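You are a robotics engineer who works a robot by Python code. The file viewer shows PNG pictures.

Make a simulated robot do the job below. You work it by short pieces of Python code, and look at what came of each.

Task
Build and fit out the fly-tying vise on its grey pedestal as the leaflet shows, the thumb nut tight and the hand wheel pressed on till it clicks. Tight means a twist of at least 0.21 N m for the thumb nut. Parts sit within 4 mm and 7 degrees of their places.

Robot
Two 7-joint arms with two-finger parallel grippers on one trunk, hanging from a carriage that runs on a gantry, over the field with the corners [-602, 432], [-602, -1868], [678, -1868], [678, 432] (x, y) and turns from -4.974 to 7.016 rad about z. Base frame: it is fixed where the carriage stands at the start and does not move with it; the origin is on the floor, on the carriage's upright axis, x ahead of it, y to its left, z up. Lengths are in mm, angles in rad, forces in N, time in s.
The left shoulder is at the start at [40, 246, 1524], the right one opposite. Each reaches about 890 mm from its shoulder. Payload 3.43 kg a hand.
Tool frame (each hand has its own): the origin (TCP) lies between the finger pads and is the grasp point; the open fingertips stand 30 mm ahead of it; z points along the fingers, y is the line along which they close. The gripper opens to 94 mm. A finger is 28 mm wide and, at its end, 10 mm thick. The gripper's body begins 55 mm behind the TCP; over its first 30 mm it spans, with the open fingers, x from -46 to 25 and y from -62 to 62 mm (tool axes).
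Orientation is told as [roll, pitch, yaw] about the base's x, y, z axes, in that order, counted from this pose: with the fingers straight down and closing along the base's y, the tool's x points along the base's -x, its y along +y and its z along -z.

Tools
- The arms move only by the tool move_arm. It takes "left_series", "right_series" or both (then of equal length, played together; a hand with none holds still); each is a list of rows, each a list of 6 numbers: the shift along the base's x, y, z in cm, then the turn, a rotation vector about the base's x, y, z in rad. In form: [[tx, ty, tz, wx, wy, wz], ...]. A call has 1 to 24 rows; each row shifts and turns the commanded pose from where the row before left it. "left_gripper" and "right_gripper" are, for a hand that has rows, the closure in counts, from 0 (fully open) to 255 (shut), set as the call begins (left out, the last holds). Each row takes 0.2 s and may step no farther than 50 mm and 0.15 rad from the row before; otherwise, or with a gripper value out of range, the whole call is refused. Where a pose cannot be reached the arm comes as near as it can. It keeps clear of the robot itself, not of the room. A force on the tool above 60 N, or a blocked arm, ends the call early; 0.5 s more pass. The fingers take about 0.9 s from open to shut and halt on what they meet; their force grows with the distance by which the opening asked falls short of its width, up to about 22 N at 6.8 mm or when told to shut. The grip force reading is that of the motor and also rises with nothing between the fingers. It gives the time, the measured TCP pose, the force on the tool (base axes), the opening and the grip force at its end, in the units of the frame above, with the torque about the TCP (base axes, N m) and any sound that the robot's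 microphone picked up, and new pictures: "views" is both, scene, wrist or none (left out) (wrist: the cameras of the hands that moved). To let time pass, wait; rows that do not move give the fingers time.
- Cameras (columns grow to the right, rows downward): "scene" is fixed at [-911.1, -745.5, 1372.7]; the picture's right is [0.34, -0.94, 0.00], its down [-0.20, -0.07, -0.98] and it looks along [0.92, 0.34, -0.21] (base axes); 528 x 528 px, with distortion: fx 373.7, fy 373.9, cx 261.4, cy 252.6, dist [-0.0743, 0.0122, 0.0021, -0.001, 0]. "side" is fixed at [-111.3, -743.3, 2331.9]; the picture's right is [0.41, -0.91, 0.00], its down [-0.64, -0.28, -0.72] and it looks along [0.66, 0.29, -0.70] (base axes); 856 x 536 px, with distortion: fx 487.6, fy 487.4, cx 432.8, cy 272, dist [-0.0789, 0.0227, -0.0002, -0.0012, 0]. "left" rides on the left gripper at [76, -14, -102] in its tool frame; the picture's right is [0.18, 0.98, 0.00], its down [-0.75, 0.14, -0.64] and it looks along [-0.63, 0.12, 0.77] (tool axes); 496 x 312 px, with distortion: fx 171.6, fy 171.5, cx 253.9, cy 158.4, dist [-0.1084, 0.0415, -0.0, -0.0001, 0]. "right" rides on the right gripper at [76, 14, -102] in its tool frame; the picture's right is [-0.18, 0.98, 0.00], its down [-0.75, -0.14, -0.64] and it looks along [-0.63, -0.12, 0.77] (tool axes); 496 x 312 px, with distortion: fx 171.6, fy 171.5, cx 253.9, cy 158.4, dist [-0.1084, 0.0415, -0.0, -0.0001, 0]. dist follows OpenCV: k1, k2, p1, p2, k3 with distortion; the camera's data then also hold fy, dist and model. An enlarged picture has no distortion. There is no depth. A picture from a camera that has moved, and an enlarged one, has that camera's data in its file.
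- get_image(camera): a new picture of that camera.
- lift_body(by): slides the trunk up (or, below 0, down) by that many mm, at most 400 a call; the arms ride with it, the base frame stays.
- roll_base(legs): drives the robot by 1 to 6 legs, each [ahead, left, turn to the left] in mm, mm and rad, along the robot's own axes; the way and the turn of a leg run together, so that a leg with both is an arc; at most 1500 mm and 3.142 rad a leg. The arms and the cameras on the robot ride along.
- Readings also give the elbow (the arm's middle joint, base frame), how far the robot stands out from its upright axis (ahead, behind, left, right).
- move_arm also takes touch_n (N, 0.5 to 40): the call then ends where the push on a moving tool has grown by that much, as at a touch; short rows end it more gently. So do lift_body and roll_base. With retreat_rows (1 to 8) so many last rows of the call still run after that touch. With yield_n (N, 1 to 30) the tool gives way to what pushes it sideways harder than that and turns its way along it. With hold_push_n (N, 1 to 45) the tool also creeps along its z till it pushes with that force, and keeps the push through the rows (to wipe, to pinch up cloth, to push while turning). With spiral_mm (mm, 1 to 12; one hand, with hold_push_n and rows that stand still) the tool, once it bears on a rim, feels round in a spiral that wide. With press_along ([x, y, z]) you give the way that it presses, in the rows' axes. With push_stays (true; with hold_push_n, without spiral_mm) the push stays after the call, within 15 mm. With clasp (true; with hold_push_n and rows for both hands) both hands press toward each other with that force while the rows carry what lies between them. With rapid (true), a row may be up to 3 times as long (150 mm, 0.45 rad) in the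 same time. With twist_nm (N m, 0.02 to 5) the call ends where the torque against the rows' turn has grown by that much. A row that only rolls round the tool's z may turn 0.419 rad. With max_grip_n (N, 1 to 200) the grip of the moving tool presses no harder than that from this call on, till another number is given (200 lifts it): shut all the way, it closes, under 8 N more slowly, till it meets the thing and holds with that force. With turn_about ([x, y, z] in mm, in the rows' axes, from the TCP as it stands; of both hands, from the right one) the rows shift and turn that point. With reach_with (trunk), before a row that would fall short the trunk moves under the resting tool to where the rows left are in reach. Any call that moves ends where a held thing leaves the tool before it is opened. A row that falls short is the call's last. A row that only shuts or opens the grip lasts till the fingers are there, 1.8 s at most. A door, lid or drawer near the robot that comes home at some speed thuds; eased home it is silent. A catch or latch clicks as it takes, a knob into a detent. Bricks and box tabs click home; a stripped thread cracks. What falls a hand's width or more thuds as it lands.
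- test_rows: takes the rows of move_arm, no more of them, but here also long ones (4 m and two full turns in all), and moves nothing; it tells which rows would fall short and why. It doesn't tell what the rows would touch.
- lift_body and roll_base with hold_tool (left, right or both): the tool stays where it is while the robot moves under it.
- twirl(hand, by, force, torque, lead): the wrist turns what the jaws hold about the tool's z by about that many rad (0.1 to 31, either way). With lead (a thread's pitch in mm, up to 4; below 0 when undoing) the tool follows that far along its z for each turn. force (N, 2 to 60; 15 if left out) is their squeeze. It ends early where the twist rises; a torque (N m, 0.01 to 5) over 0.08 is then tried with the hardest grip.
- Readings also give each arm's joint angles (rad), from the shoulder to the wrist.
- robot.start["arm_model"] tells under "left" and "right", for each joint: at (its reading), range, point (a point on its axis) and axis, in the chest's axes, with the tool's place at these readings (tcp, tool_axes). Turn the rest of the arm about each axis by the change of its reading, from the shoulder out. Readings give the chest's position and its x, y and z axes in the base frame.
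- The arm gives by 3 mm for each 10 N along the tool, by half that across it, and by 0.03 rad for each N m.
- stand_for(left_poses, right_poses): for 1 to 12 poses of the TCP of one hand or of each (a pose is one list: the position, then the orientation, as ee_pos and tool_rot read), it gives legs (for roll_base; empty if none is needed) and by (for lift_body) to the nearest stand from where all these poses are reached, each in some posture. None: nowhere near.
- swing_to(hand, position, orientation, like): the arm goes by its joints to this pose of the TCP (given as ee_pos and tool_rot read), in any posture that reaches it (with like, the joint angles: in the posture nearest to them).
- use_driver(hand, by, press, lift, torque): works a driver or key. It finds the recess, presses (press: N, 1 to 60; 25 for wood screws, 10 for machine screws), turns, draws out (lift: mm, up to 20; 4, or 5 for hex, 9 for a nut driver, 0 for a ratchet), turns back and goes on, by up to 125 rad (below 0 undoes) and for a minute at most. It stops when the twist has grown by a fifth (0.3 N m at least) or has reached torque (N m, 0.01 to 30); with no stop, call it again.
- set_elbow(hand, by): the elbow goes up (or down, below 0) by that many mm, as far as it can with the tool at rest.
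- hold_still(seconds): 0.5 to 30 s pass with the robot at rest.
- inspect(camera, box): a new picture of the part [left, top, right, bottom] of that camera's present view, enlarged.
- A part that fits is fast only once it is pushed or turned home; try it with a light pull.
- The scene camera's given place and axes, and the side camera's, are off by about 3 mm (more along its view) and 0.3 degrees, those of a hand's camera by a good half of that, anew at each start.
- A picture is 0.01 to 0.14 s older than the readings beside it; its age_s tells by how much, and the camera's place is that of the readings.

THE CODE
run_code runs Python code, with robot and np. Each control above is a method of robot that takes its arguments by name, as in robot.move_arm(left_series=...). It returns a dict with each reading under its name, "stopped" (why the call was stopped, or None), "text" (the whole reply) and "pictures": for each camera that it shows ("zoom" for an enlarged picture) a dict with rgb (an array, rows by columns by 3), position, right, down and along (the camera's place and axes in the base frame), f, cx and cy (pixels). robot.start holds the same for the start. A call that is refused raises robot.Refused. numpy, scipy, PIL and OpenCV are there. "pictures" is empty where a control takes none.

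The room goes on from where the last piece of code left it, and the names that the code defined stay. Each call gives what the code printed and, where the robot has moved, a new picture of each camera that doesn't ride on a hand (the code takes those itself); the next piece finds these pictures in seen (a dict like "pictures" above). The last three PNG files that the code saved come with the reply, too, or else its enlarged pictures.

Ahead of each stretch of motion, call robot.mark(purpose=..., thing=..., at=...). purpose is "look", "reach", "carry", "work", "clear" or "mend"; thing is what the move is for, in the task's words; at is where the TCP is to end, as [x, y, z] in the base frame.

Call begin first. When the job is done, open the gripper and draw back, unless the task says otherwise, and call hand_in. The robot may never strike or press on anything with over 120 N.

Request:
begin()

```text
The code runs in /workdir/runs/start0.
clock: 0.0
left_ee_pos: [350.0, 402.4, 1197.7]
left_tool_rot: [0.002, 0.0, 0.0]
left_wrist_force: [0.6, 0.8, 0.4]
left_wrist_torque: [0.02, 0.01, 0.01]
left_opening: 93.7
left_grip_force: 0.0
left_joint angles: [1.255, 1.395, -1.422, 2.124, -1.461, -0.133, 2.29]
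left_elbow: [123.1, 573.6, 1501.6]
right_ee_pos: [463.1, 21.8, 1119.9]
right_tool_rot: [0.001, 0.0, 0.0]
right_wrist_force: [0.8, -0.2, -0.3]
right_wrist_torque: [-0.03, 0.0, 0.0]
right_opening: 94.1
right_grip_force: 0.0
right_joint angles: [0.312, -0.188, -0.541, 1.545, 0.014, -1.909, 0.557]
right_elbow: [167.8, -164.7, 1217.9]
trunk travel left (down, up): [-677.0, 104.0]
robot x, y, heading: [0.1, 0.0, -0.004]
stands out: [516.0, 94.0, 646.0, 313.0]
chest position: [-0.2, 0.4, 1524.1]
chest axes: [[1.0, 0.0, 0.0], [0.0, 1.0, 0.0], [0.0, 0.0, 1.0]]
at 0 s; pictures: scene, side
```

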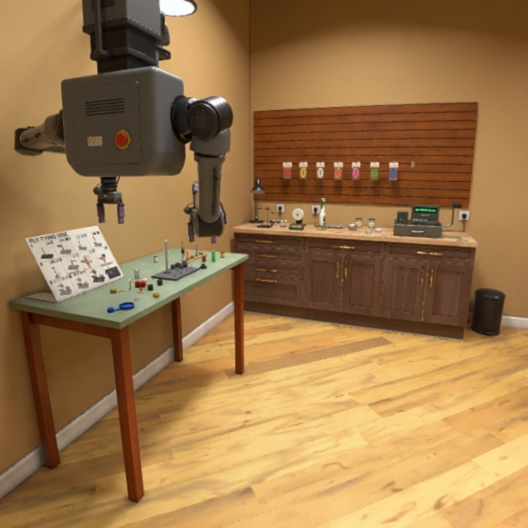

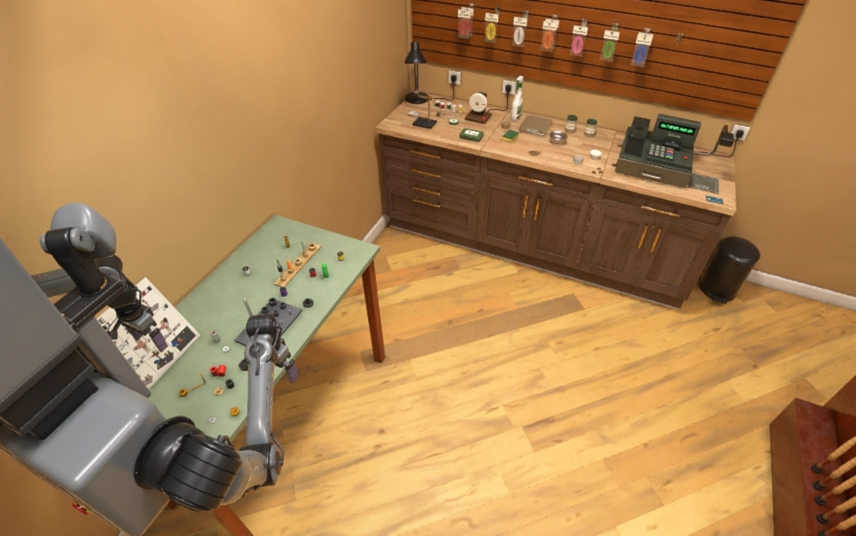

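```python
import json
print(robot.start.keys())
print(robot.start['arm_model'])
from PIL import Image
def save(p,name,scale=1):
    im=Image.fromarray(p['rgb'] if isinstance(p,dict) else p)
    if scale!=1: im=im.resize((int(im.width*scale),int(im.height*scale)),Image.LANCZOS)
    im.save(name)
r=robot.inspect(camera='scene',box=[20,215,130,310]); z=r['pictures']['zoom']; print({k:v for k,v in z.items() if k!='rgb'},z['rgb'].shape); save(z,'a.png')
r=robot.get_image(camera='left'); L0=r['pictures']['left']; save(L0,'b.png',2)
r=robot.get_image(camera='right'); R0=r['pictures']['right']; save(R0,'c.png',2)
print({k:v for k,v in L0.items() if k!='rgb'})
```

```text
dict_keys(['stopped', 'text', 'clock', 'left_ee_pos', 'left_tool_rot', 'left_wrist_force', 'left_wrist_torque', 'left_opening', 'left_grip_force', 'left_joint angles', 'left_elbow', 'right_ee_pos', 'right_tool_rot', 'right_wrist_force', 'right_wrist_torque', 'right_opening', 'right_grip_force', 'right_joint angles', 'right_elbow', 'trunk travel left (down, up)', 'robot x, y, heading', 'stands out', 'chest position', 'chest axes', 'pictures', 'arm_model'])
{'left': {'at': [1.25507, 1.39382, -1.42314, 2.12407, -1.45997, -0.1323, 2.28987], 'range': [[-1.15192, 2.96706], [-0.40143, 2.56563], [-2.56563, 2.56563], [0.03491, 2.51327], [-1.46608, 1.46608], [-2.00713, 2.00713], [-3.00197, 3.00197]], 'point': [[40.0, 173.2, 0.0], [40.0, 246.2, 0.0], [57.0, 346.2, -5.5], [127.1, 574.2, -23.6], [356.5, 409.2, -58.7], [349.7, 401.5, -136.2], [349.7, 401.5, -191.2]], 'axis': [[0.0, -1.0, 0.0], [0.3105, 0.0, 0.9506], [-0.1674, -0.9844, 0.0547], [-0.1694, -0.0259, -0.9852], [-0.6527, -0.746, 0.1318], [-0.7526, 0.6585, -0.0002], [-0.0002, 0.0001, 1.0]], 'slides': [False, False, False, False, False, False, False], 'tcp': [349.8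, 401.4, -326.2], 'tool_axes': [[-1.0, -0.0003, -0.0002], [-0.0003, 1.0, -0.0001], [0.0002, -0.0001, -1.0]]}, 'right': {'at': [0.31206, -0.18919, -0.5407, 1.54531, 0.01414, -1.90869, 0.55641], 'range': [[-1.15192, 2.96706], [-0.40143, 2.56563], [-2.56563, 2.56563], [0.03491, 2.51327], [-1.46608, 1.46608], [-2.00713, 2.00713], [-3.00197, 3.00197]], 'point': [[40.0, -173.2, 0.0], [40.0, -246.2, 0.0], [70.7, -227.1, -95.0], [166.8, -166.7, -305.6], [400.2, -16.8, -241.2], [462.8, 22.2, -215.3], [462.8, 22.2, -270.3]], 'axis': [[0.0, -1.0, 0.0], [-0.9517, 0.0, -0.3071], [0.3016, 0.188, -0.9347], [0.5394, -0.842, 0.0047], [0.2815, 0.1751, -0.9435], [0.5281, -0.8492, 0.0], [0.0, 0.0, -1.0]], 'slides': [False, False, False, False, False, False, False], 'tcp': [462.8, 22.2, -405.3], 'tool_axes': [[-1.0, 0.0001, 0.0], [0.0001, 1.0, 0.0], [0.0, 0.0, -1.0]]}}
{'position': array([-911.1, -745.5, 1372.7]), 'right': array([ 0.3434, -0.9392,  0.    ]), 'down': array([-0.1988, -0.0727, -0.9773]), 'along': array([ 0.9179,  0.3356, -0.2116]), 'f': 1695.8, 'cx': 1128.8, 'cy': 219.4, 'age_s': 0.115} (528, 528, 3)
{'position': array([ 271.9,  387.9, 1299.7]), 'right': array([-1.849e-01,  9.828e-01,  8.000e-04]), 'down': array([0.753 , 0.1411, 0.6428]), 'along': array([ 0.6316,  0.1194, -0.766 ]), 'f': 171.6, 'cx': 253.9, 'cy': 158.4, 'fy': 171.5, 'dist': array([-1.084e-01,  4.150e-02, -0.000e+00, -1.000e-04,  0.000e+00]), 'model': 'radial', 'age_s': 0.044}
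at 0 s; pictures: a.png, b.png, c.png
```

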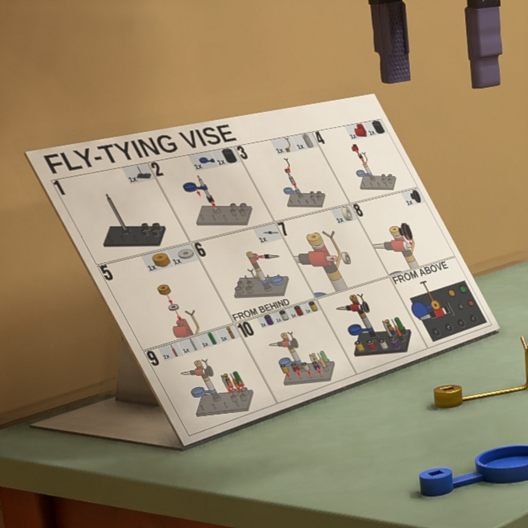

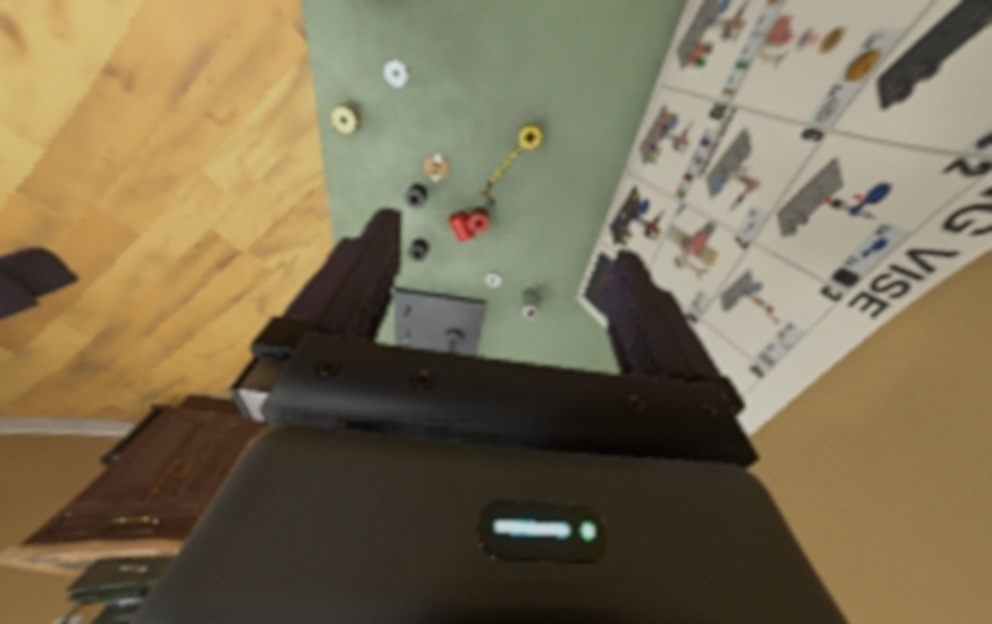

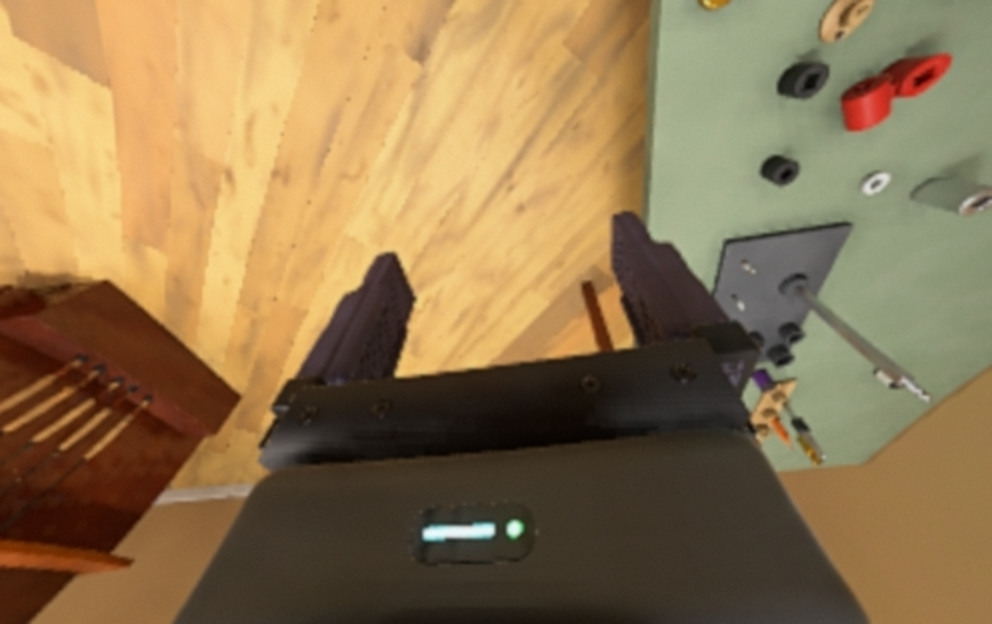

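```python
def insp(cam,box,name=None,scale=1,rot=0):
    r=robot.inspect(camera=cam,box=[int(b) for b in box]); z=r['pictures']['zoom']
    if name:
        a=z['rgb']
        if rot: a=np.rot90(a,rot)
        save(np.ascontiguousarray(a),name,scale)
    return z
z=insp('scene',[24,222,84,282],'a.png',2); print(z['rgb'].shape,z['f'])
z=insp('scene',[62,222,126,286],'b.png',2); print(z['rgb'].shape,z['f'])
z=insp('scene',[40,250,104,314],'c.png',2); print(z['rgb'].shape,z['f'])
```

```text
(528, 528, 3) 3072.5
(528, 528, 3) 2951.5
(528, 528, 3) 2911.9
at 0 s; pictures: a.png, b.png, c.png
```

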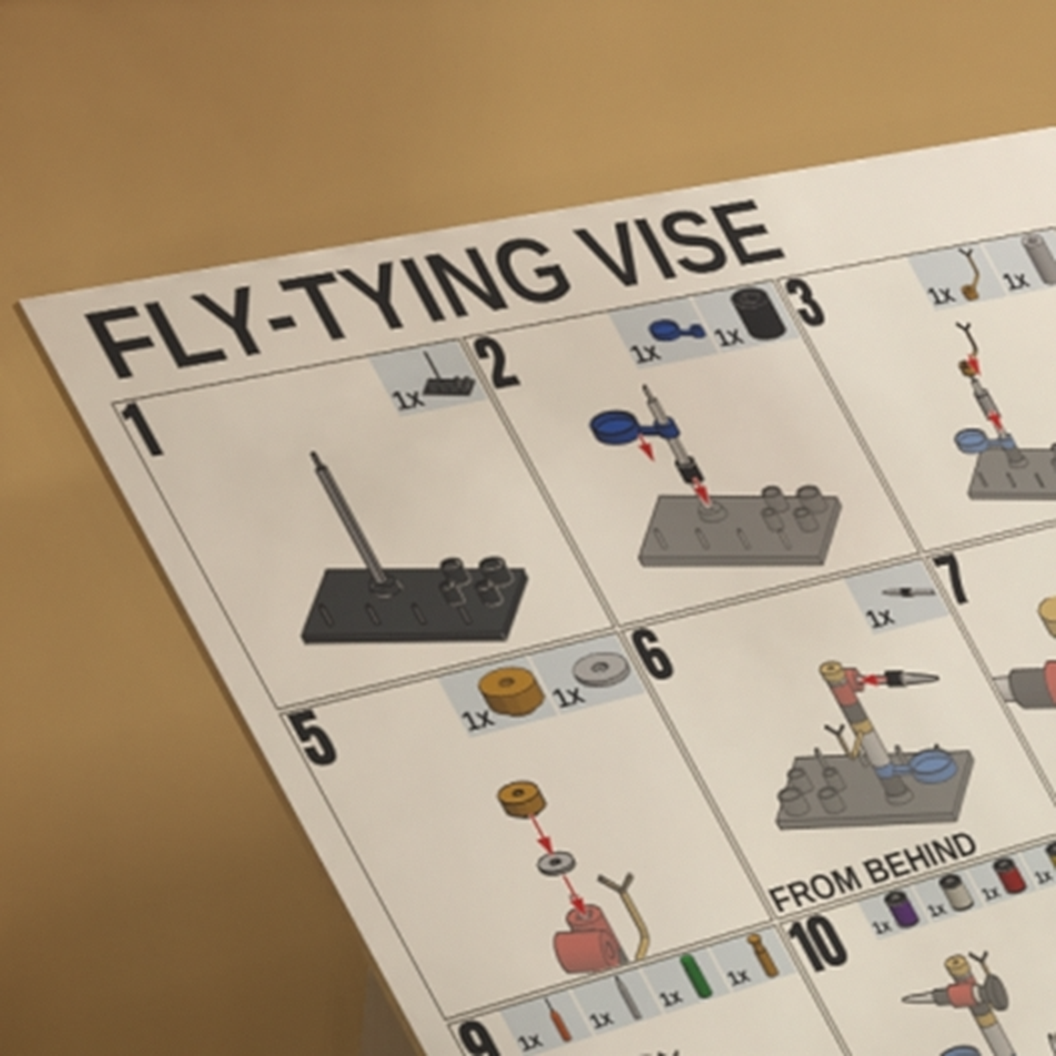

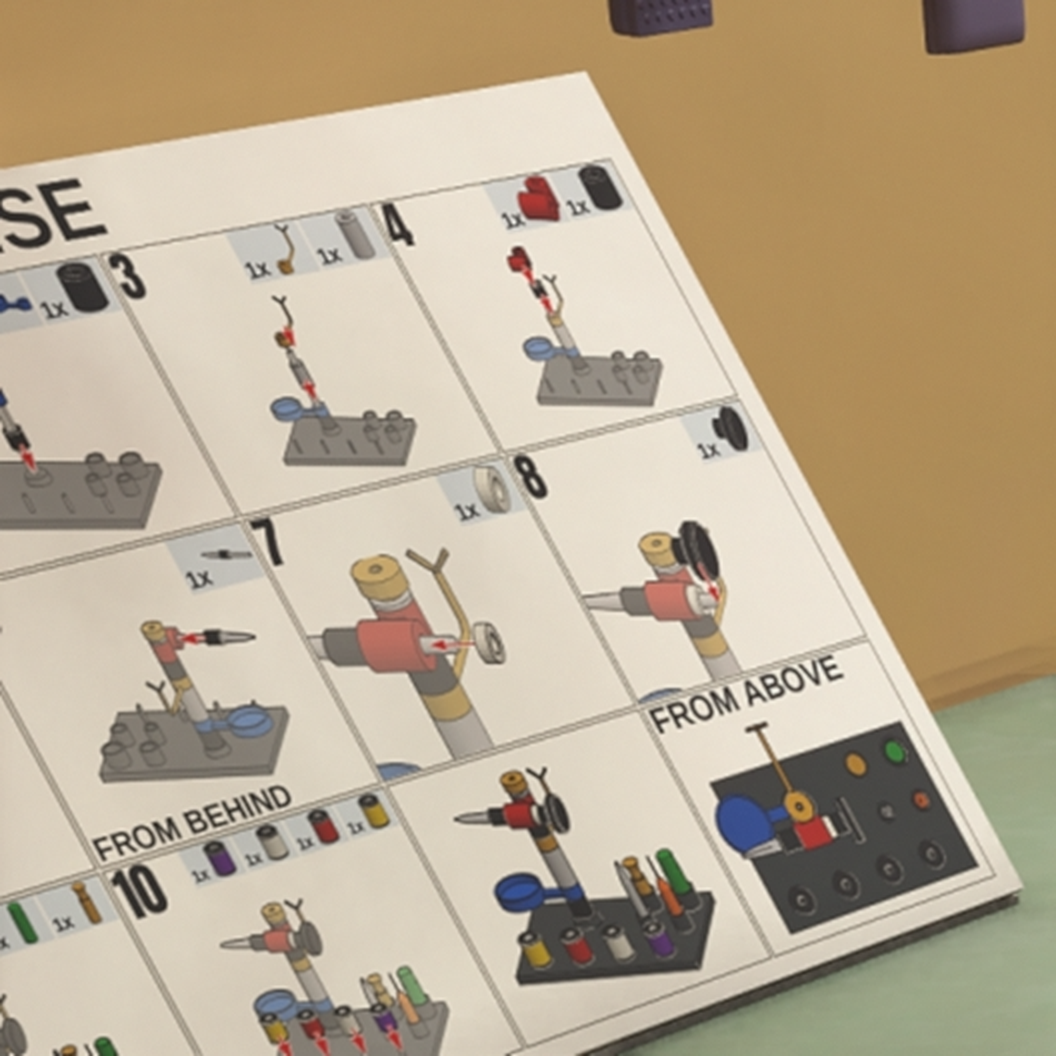

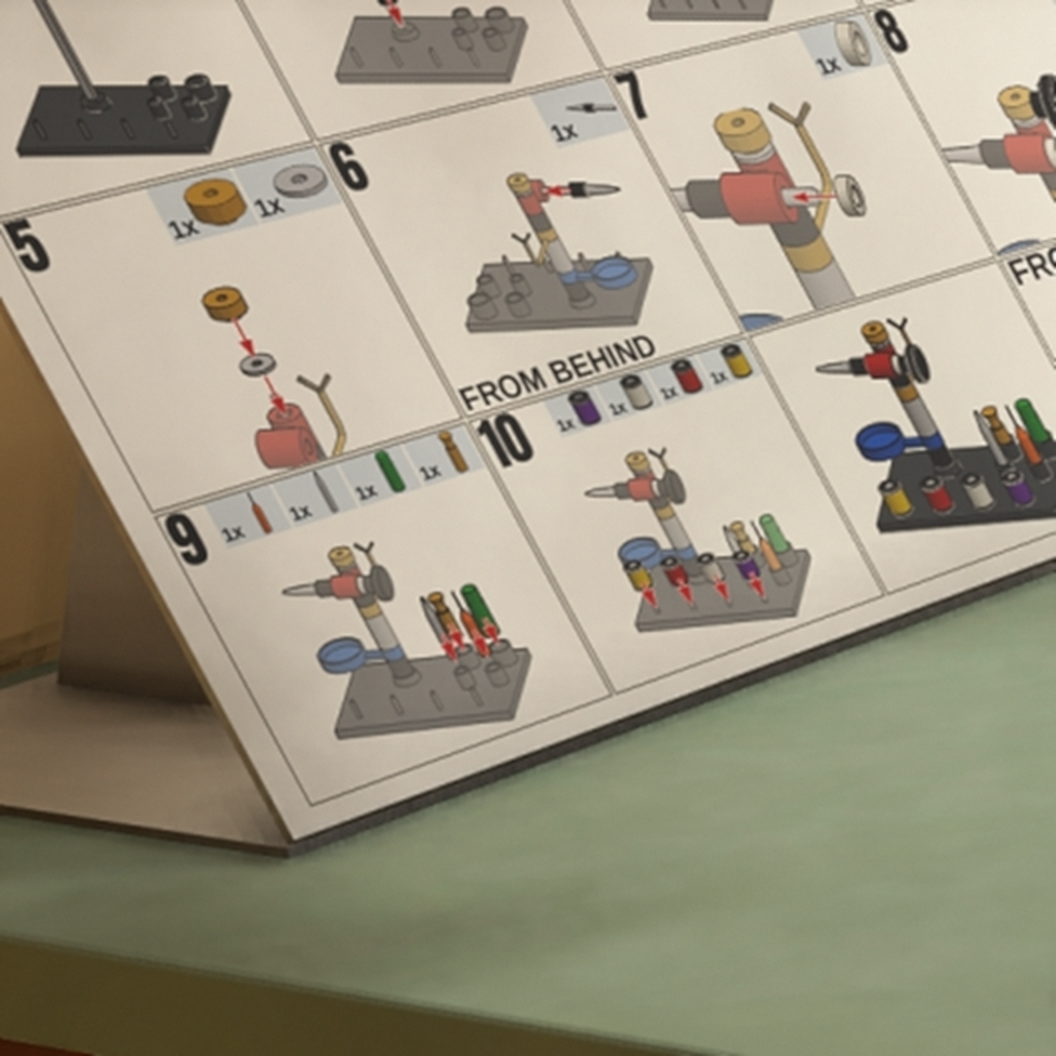

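```python
z=insp('side',[160,310,300,440],'a.png',1.5); print(z['rgb'].shape,z['f'])
z=insp('side',[225,222,365,342],'b.png',1.5); print(z['rgb'].shape,z['f'])
z=insp('scene',[100,230,188,318],'c.png',2); print(z['rgb'].shape,z['f'])
```

```text
(537, 856, 3) 1938.0
(537, 856, 3) 2148.9
(528, 528, 3) 2189.8
at 0 s; pictures: a.png, b.png, c.png
```

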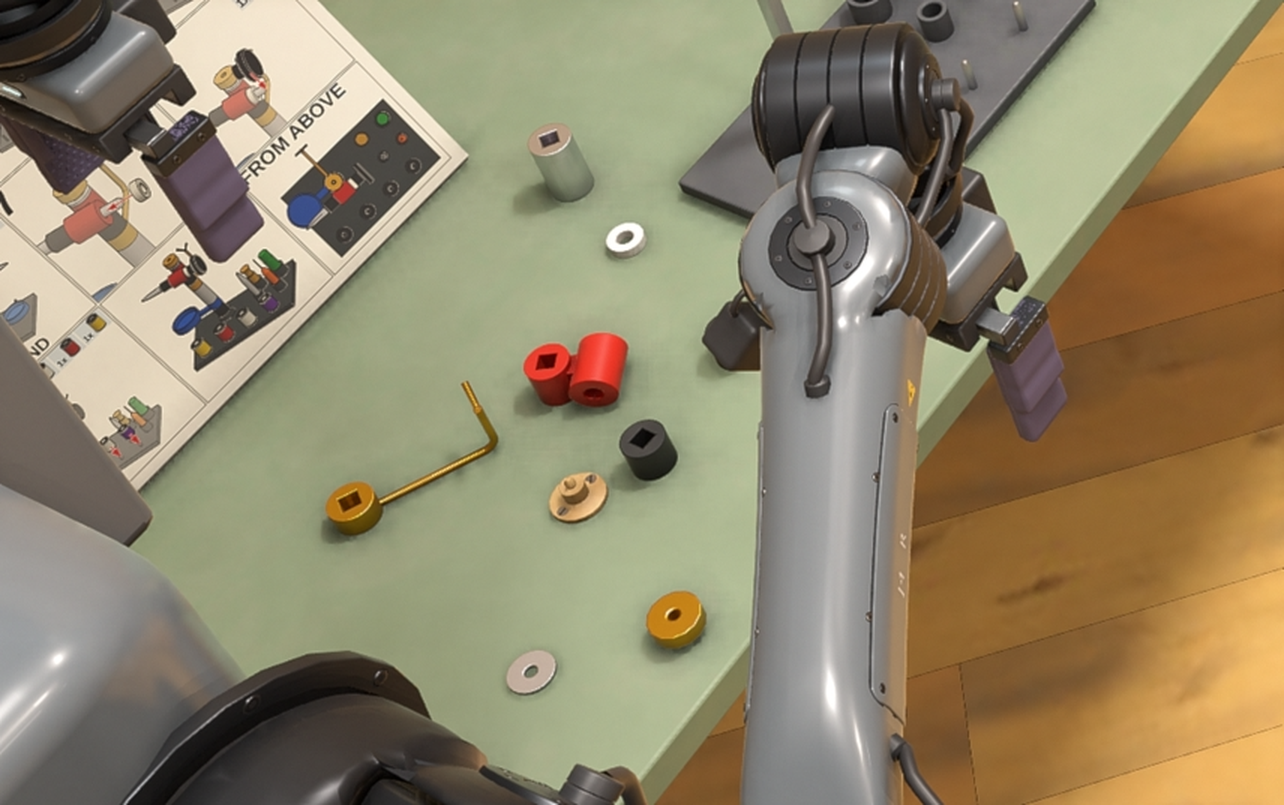

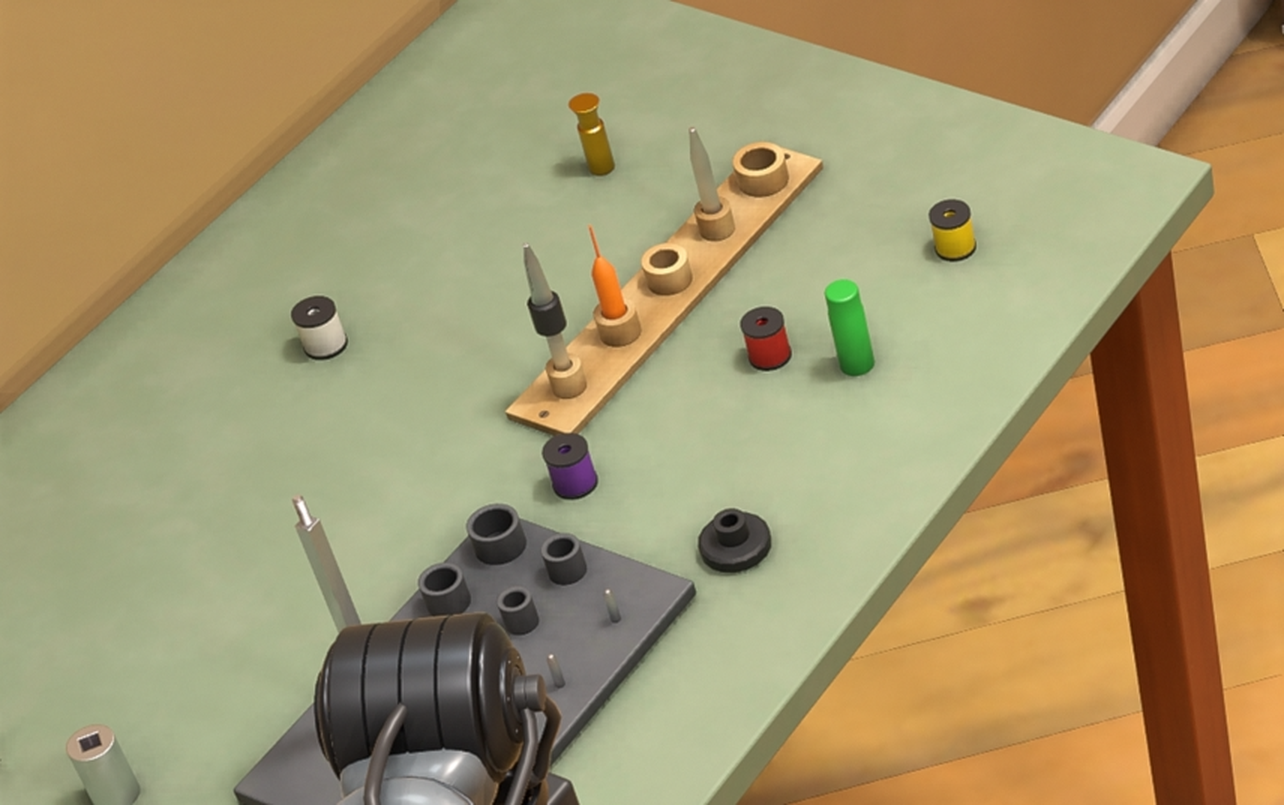

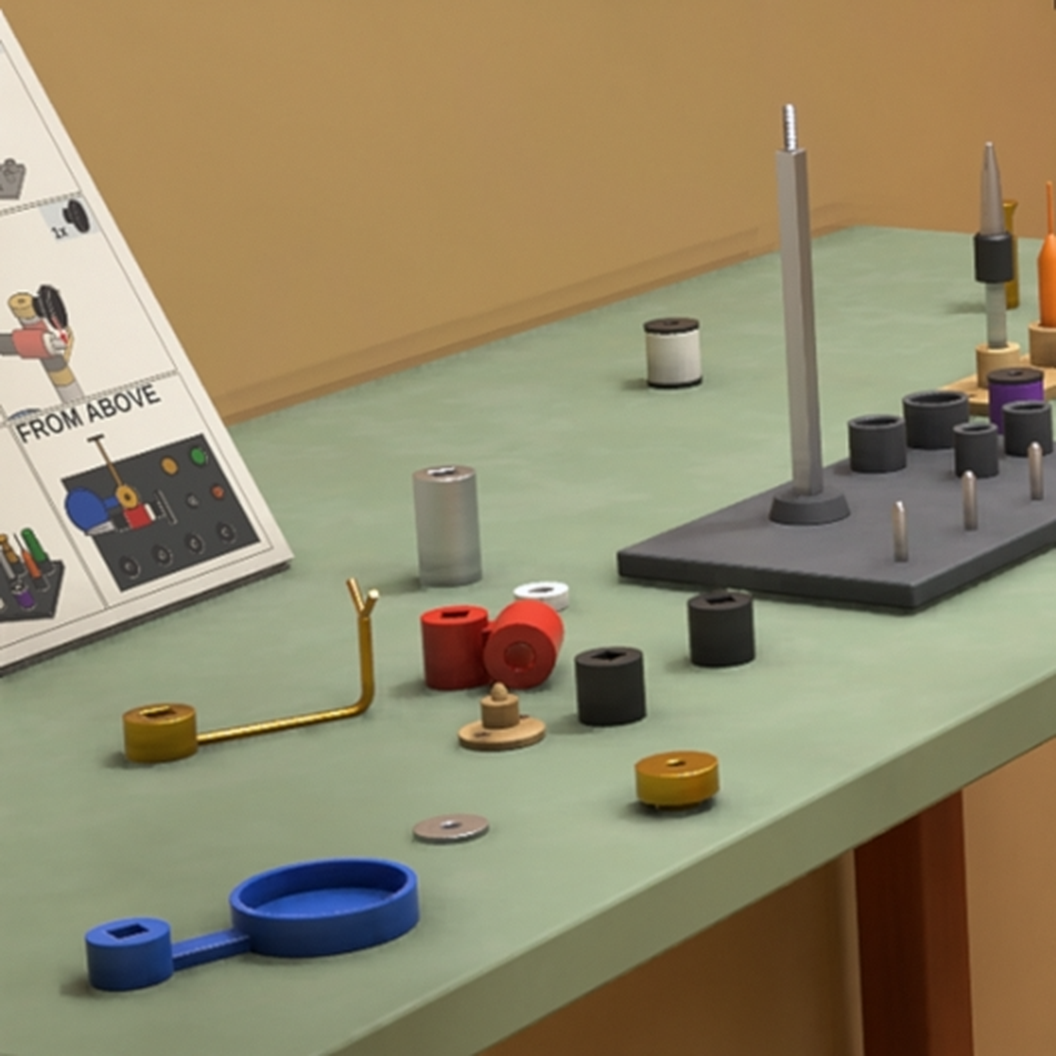

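```python
z=insp('left',[280,0,400,170],'a.png',2.5,rot=0); print(z['rgb'].shape,z['f'])
z=insp('left',[360,0,496,170],'b.png',2.5,rot=0); print(z['rgb'].shape,z['f'])
z=insp('side',[95,275,205,390],'c.png',1.5); print(z['rgb'].shape,z['f'])
```

```text
(312, 496, 3) 292.0
(312, 496, 3) 292.0
(537, 856, 3) 2189.3
at 0 s; pictures: a.png, b.png, c.png
```

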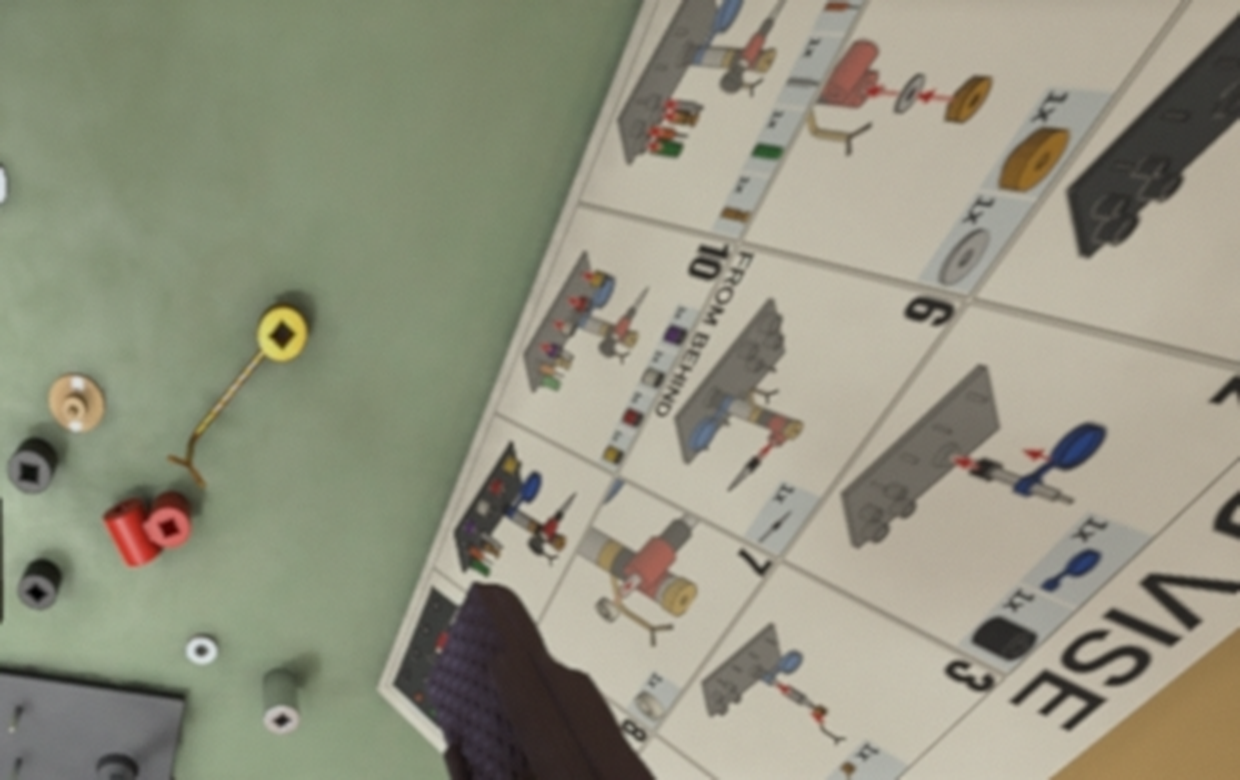

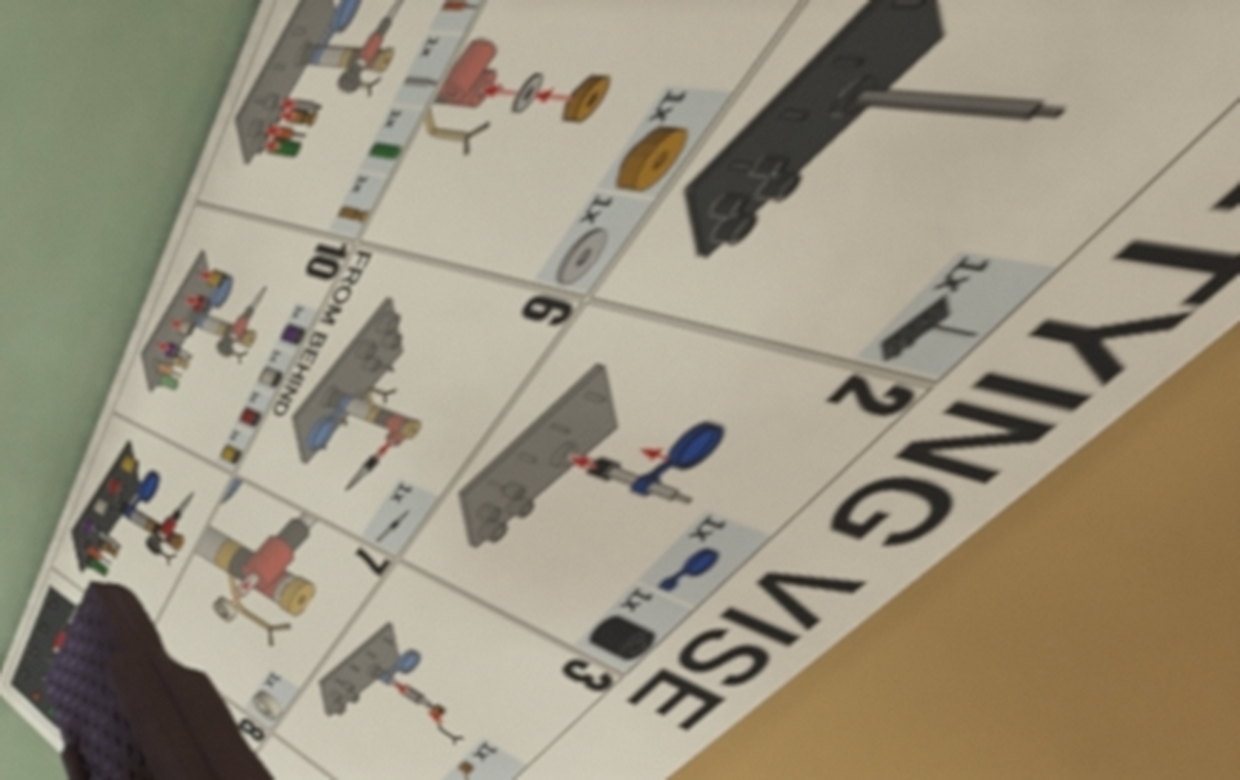

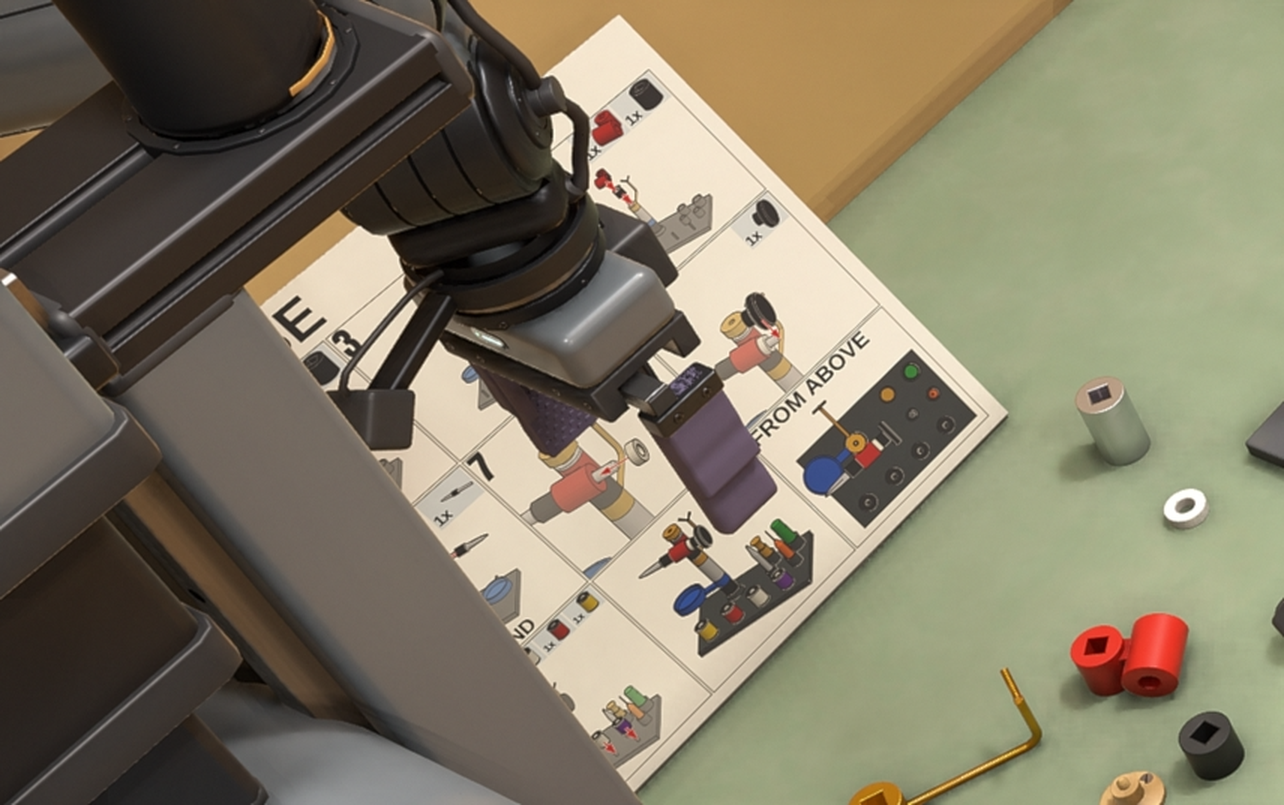

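```python
import cv2
from scipy.spatial.transform import Rotation as Rot
from scipy.optimize import least_squares
np.set_printoptions(precision=2,suppress=True,linewidth=160)
def camR(p):
    M=np.array([p['right'],p['down'],p['along']],float)
    U,S,Vt=np.linalg.svd(M); return U@Vt
def Kof(p): return np.array([[p['f'],0,p['cx']],[0,p.get('fy',p['f']),p['cy']],[0,0,1.]])
def ray(p,u,v):
    d=p.get('dist')
    if d is not None:
        x=cv2.undistortPointsIter(np.array([[[u,v]]],float),Kof(p),np.array(d,float),None,None,(cv2.TERM_CRITERIA_COUNT|cv2.TERM_CRITERIA_EPS,50,1e-9))[0,0]
    else: x=[(u-p['cx'])/p['f'],(v-p['cy'])/p.get('fy',p['f'])]
    w=camR(p).T@np.array([x[0],x[1],1.]); return np.array(p['position'],float),w/np.linalg.norm(w)
def proj(p,P):
    P=np.atleast_2d(np.array(P,float)); Q=(P-p['position'])@camR(p).T
    x=Q[:,0]/Q[:,2]; y=Q[:,1]/Q[:,2]
    d=p.get('dist')
    if d is not None:
        r2=x*x+y*y; k=1+d[0]*r2+d[1]*r2*r2+d[4]*r2**3
        x,y=x*k+2*d[2]*x*y+d[3]*(r2+2*x*x), y*k+d[2]*(r2+2*y*y)+2*d[3]*x*y
    return np.stack([p['f']*x+p['cx'],p.get('fy',p['f'])*y+p['cy']],1)
def onz(p,u,v,z):
    o,d=ray(p,u,v); return o+d*(z-o[2])/d[2]
def tri(obs):
    A=np.zeros((3,3)); b=np.zeros(3); rs=[]
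    for p,u,v in obs:
        o,d=ray(p,u,v); M=np.eye(3)-np.outer(d,d); A+=M; b+=M@o; rs.append((o,M))
    X=np.linalg.solve(A,b); return X,[float(np.linalg.norm(M@(X-o))) for o,M in rs]
full={c:robot.get_image(camera=c)['pictures'][c] for c in ['scene','side','left','right']}
def zoom_at(cam,P,fac=6,fp=None):
    p=fp if fp is not None else (full[cam] if cam in('scene','side') else robot.get_image(camera=cam)['pictures'][cam])
    H,W=p['rgb'].shape[:2]; u,v=proj(p,P)[0]; w=W/fac; h=H/fac
    l=min(max(u-w/2,0),W-w); t=min(max(v-h/2,0),H-h)
    return robot.inspect(camera=cam,box=[int(round(l)),int(round(t)),int(round(l+w)),int(round(t+h))])['pictures']['zoom']
ZL=insp('scene',[20,215,130,310])
ZS=insp('side',[95,275,205,390])
# leaflet corners
c1,e=tri([(ZL,373,94),(ZS,618/1.5,15/1.5)]);print(c1,e)
c2,e=tri([(ZL,499,327),(ZS,1008/1.5,415/1.5)]);print(c2,e)
print(onz(ZL,24,151,c1[2]),onz(ZL,184,444,c2[2]))
```

```text
[ 594.63  722.7  1103.82] [0.882149365769641, 0.882149365769664]
[594.72 570.16 842.77] [0.410456759445087, 0.41045675944522036]
[ 185.17  738.25 1103.82] [176.85 573.9  842.77]
at 0 s; pictures: 018_zoom.png, 019_zoom.png
```

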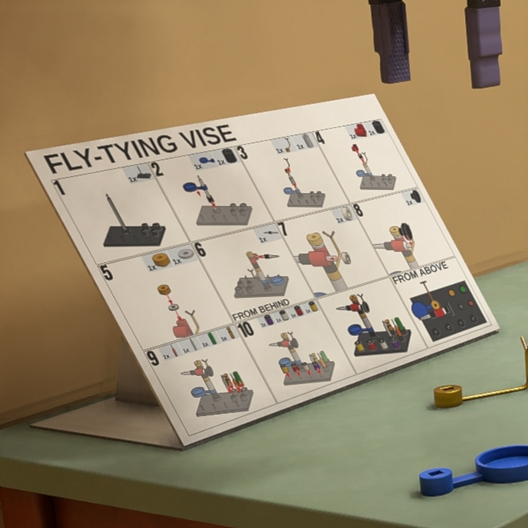

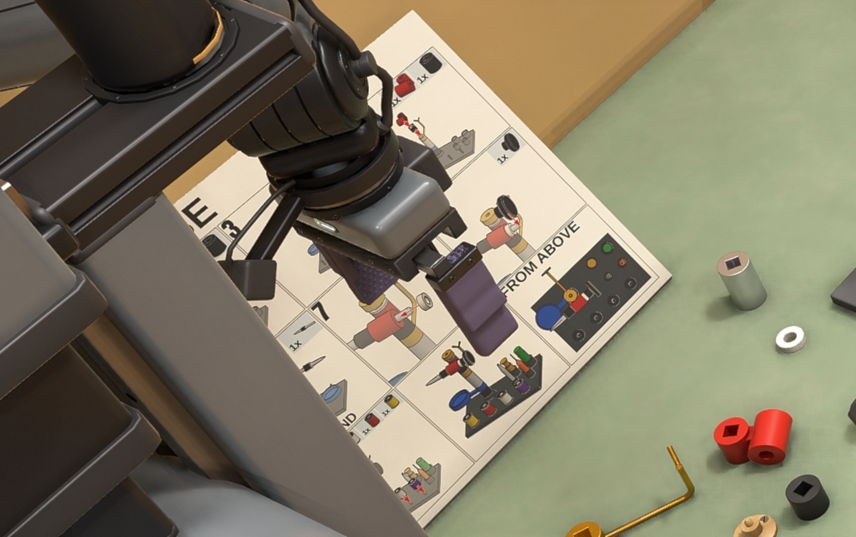

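```python
O=np.array([175,722.7,1103.8]); EX=np.array([420,0,0.]); EY=np.array([0,570.2-722.7,842.8-1103.8])
def rect(cam,u0,u1,v0,v1,ppm=7,fac=8,n=1):
    Pc=O+EX*(u0+u1)/2+EY*(v0+v1)/2
    w=int((u1-u0)*420*ppm); h=int((v1-v0)*302*ppm)
    uu,vv=np.meshgrid(np.linspace(u0,u1,w),np.linspace(v0,v1,h))
    P=O+uu[...,None]*EX+vv[...,None]*EY
    acc=0
    for i in range(n):
        z=zoom_at(cam,Pc,fac)
        q=proj(z,P.reshape(-1,3)).reshape(h,w,2).astype(np.float32)
        acc=acc+cv2.remap(z['rgb'],q[...,0],q[...,1],cv2.INTER_CUBIC).astype(float)
    return (acc/n).astype(np.uint8)
save(rect('scene',0.48,1,0.68,1,ppm=6,fac=8,n=3),'a.png')
save(rect('side',0.48,1,0.68,1,ppm=6,fac=8,n=3),'b.png')
save(rect('scene',0.0,0.52,0.68,1,ppm=6,fac=8,n=3),'c.png')
```

```text
at 0 s; pictures: a.png, b.png, c.png
```

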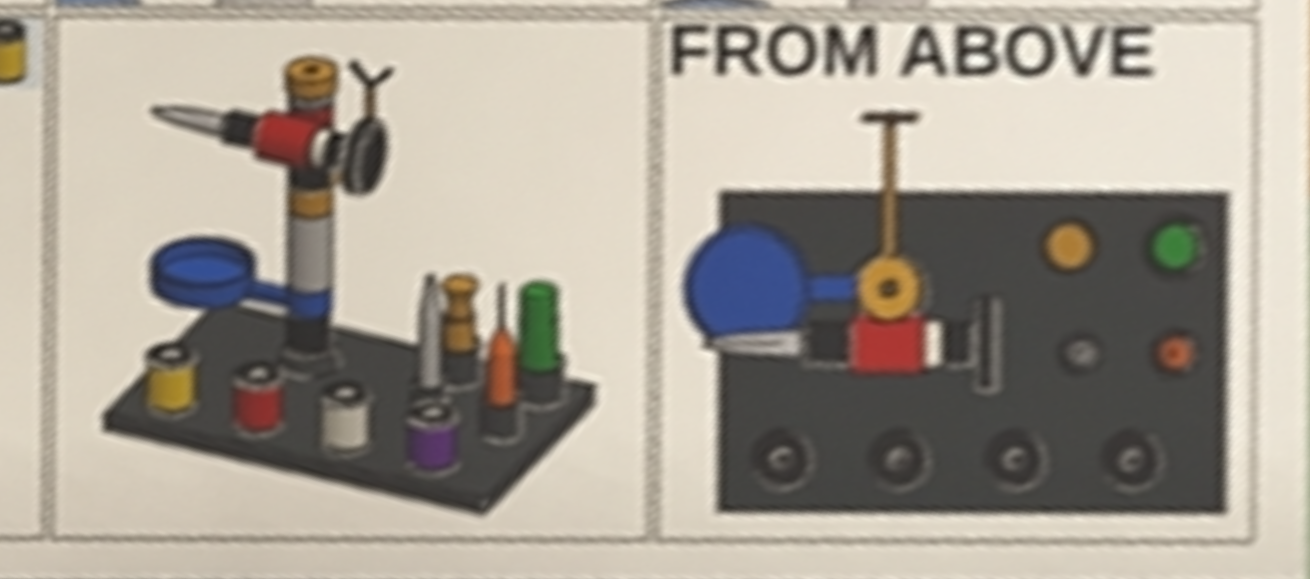

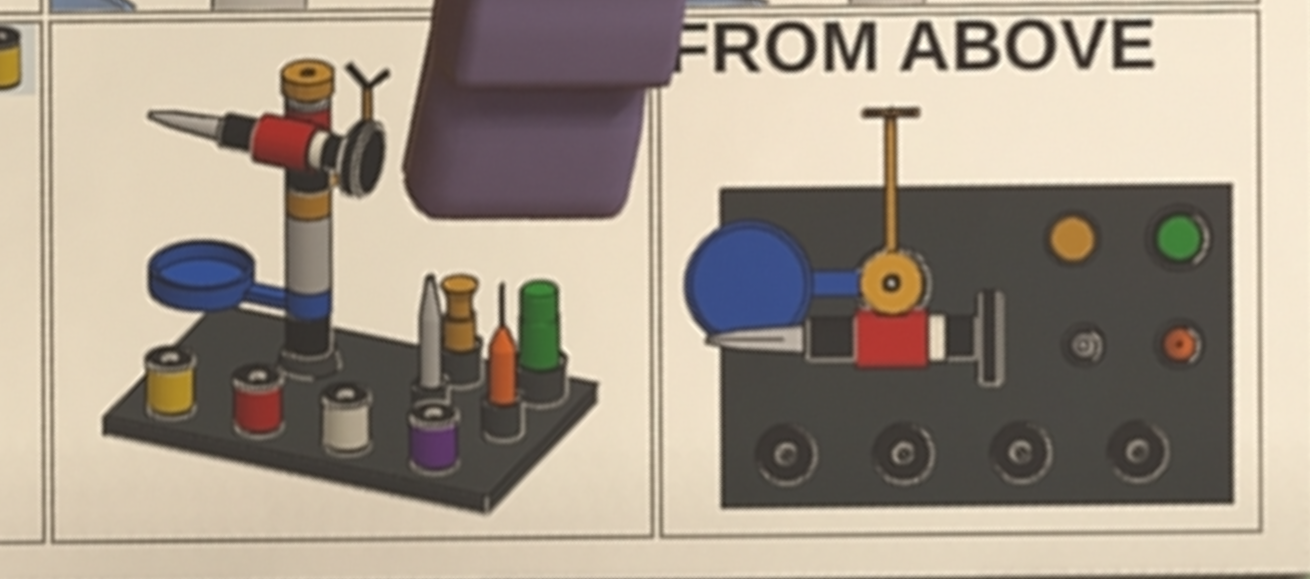

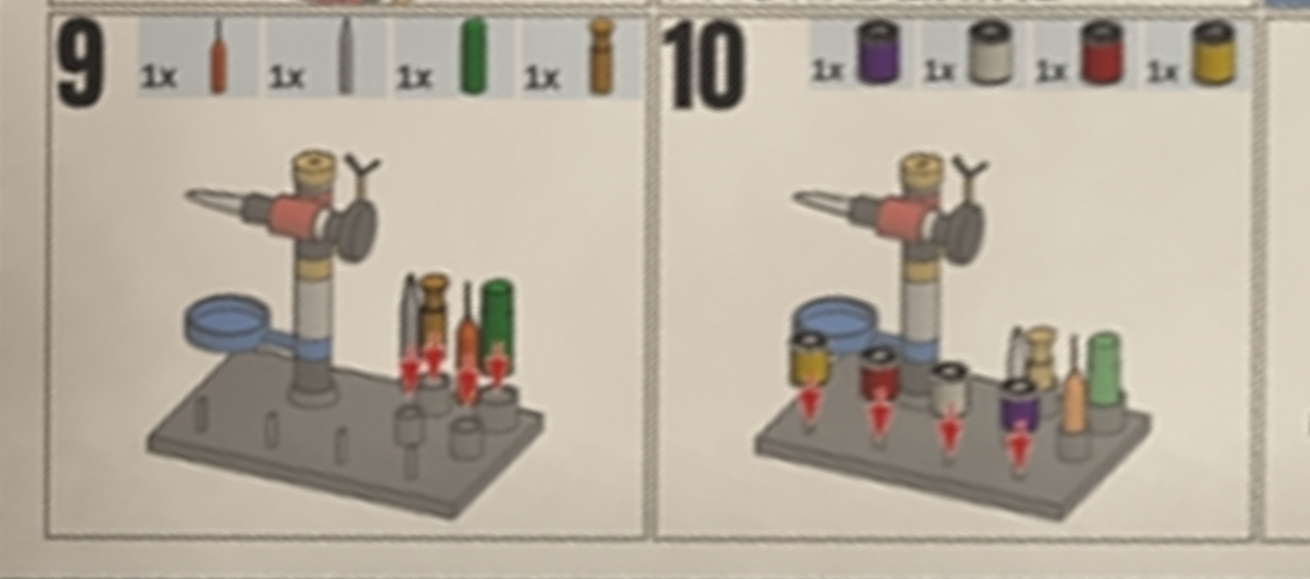

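```python
save(rect('scene',0.0,0.52,0.08,0.70,ppm=5.5,fac=6,n=3),'a.png')
save(rect('scene',0.48,1,0.08,0.70,ppm=5.5,fac=6,n=3),'b.png')
save(rect('side',0.48,1,0.08,0.70,ppm=5.5,fac=5.5,n=3),'c.png')
```

```text
at 0 s; pictures: a.png, b.png, c.png
```

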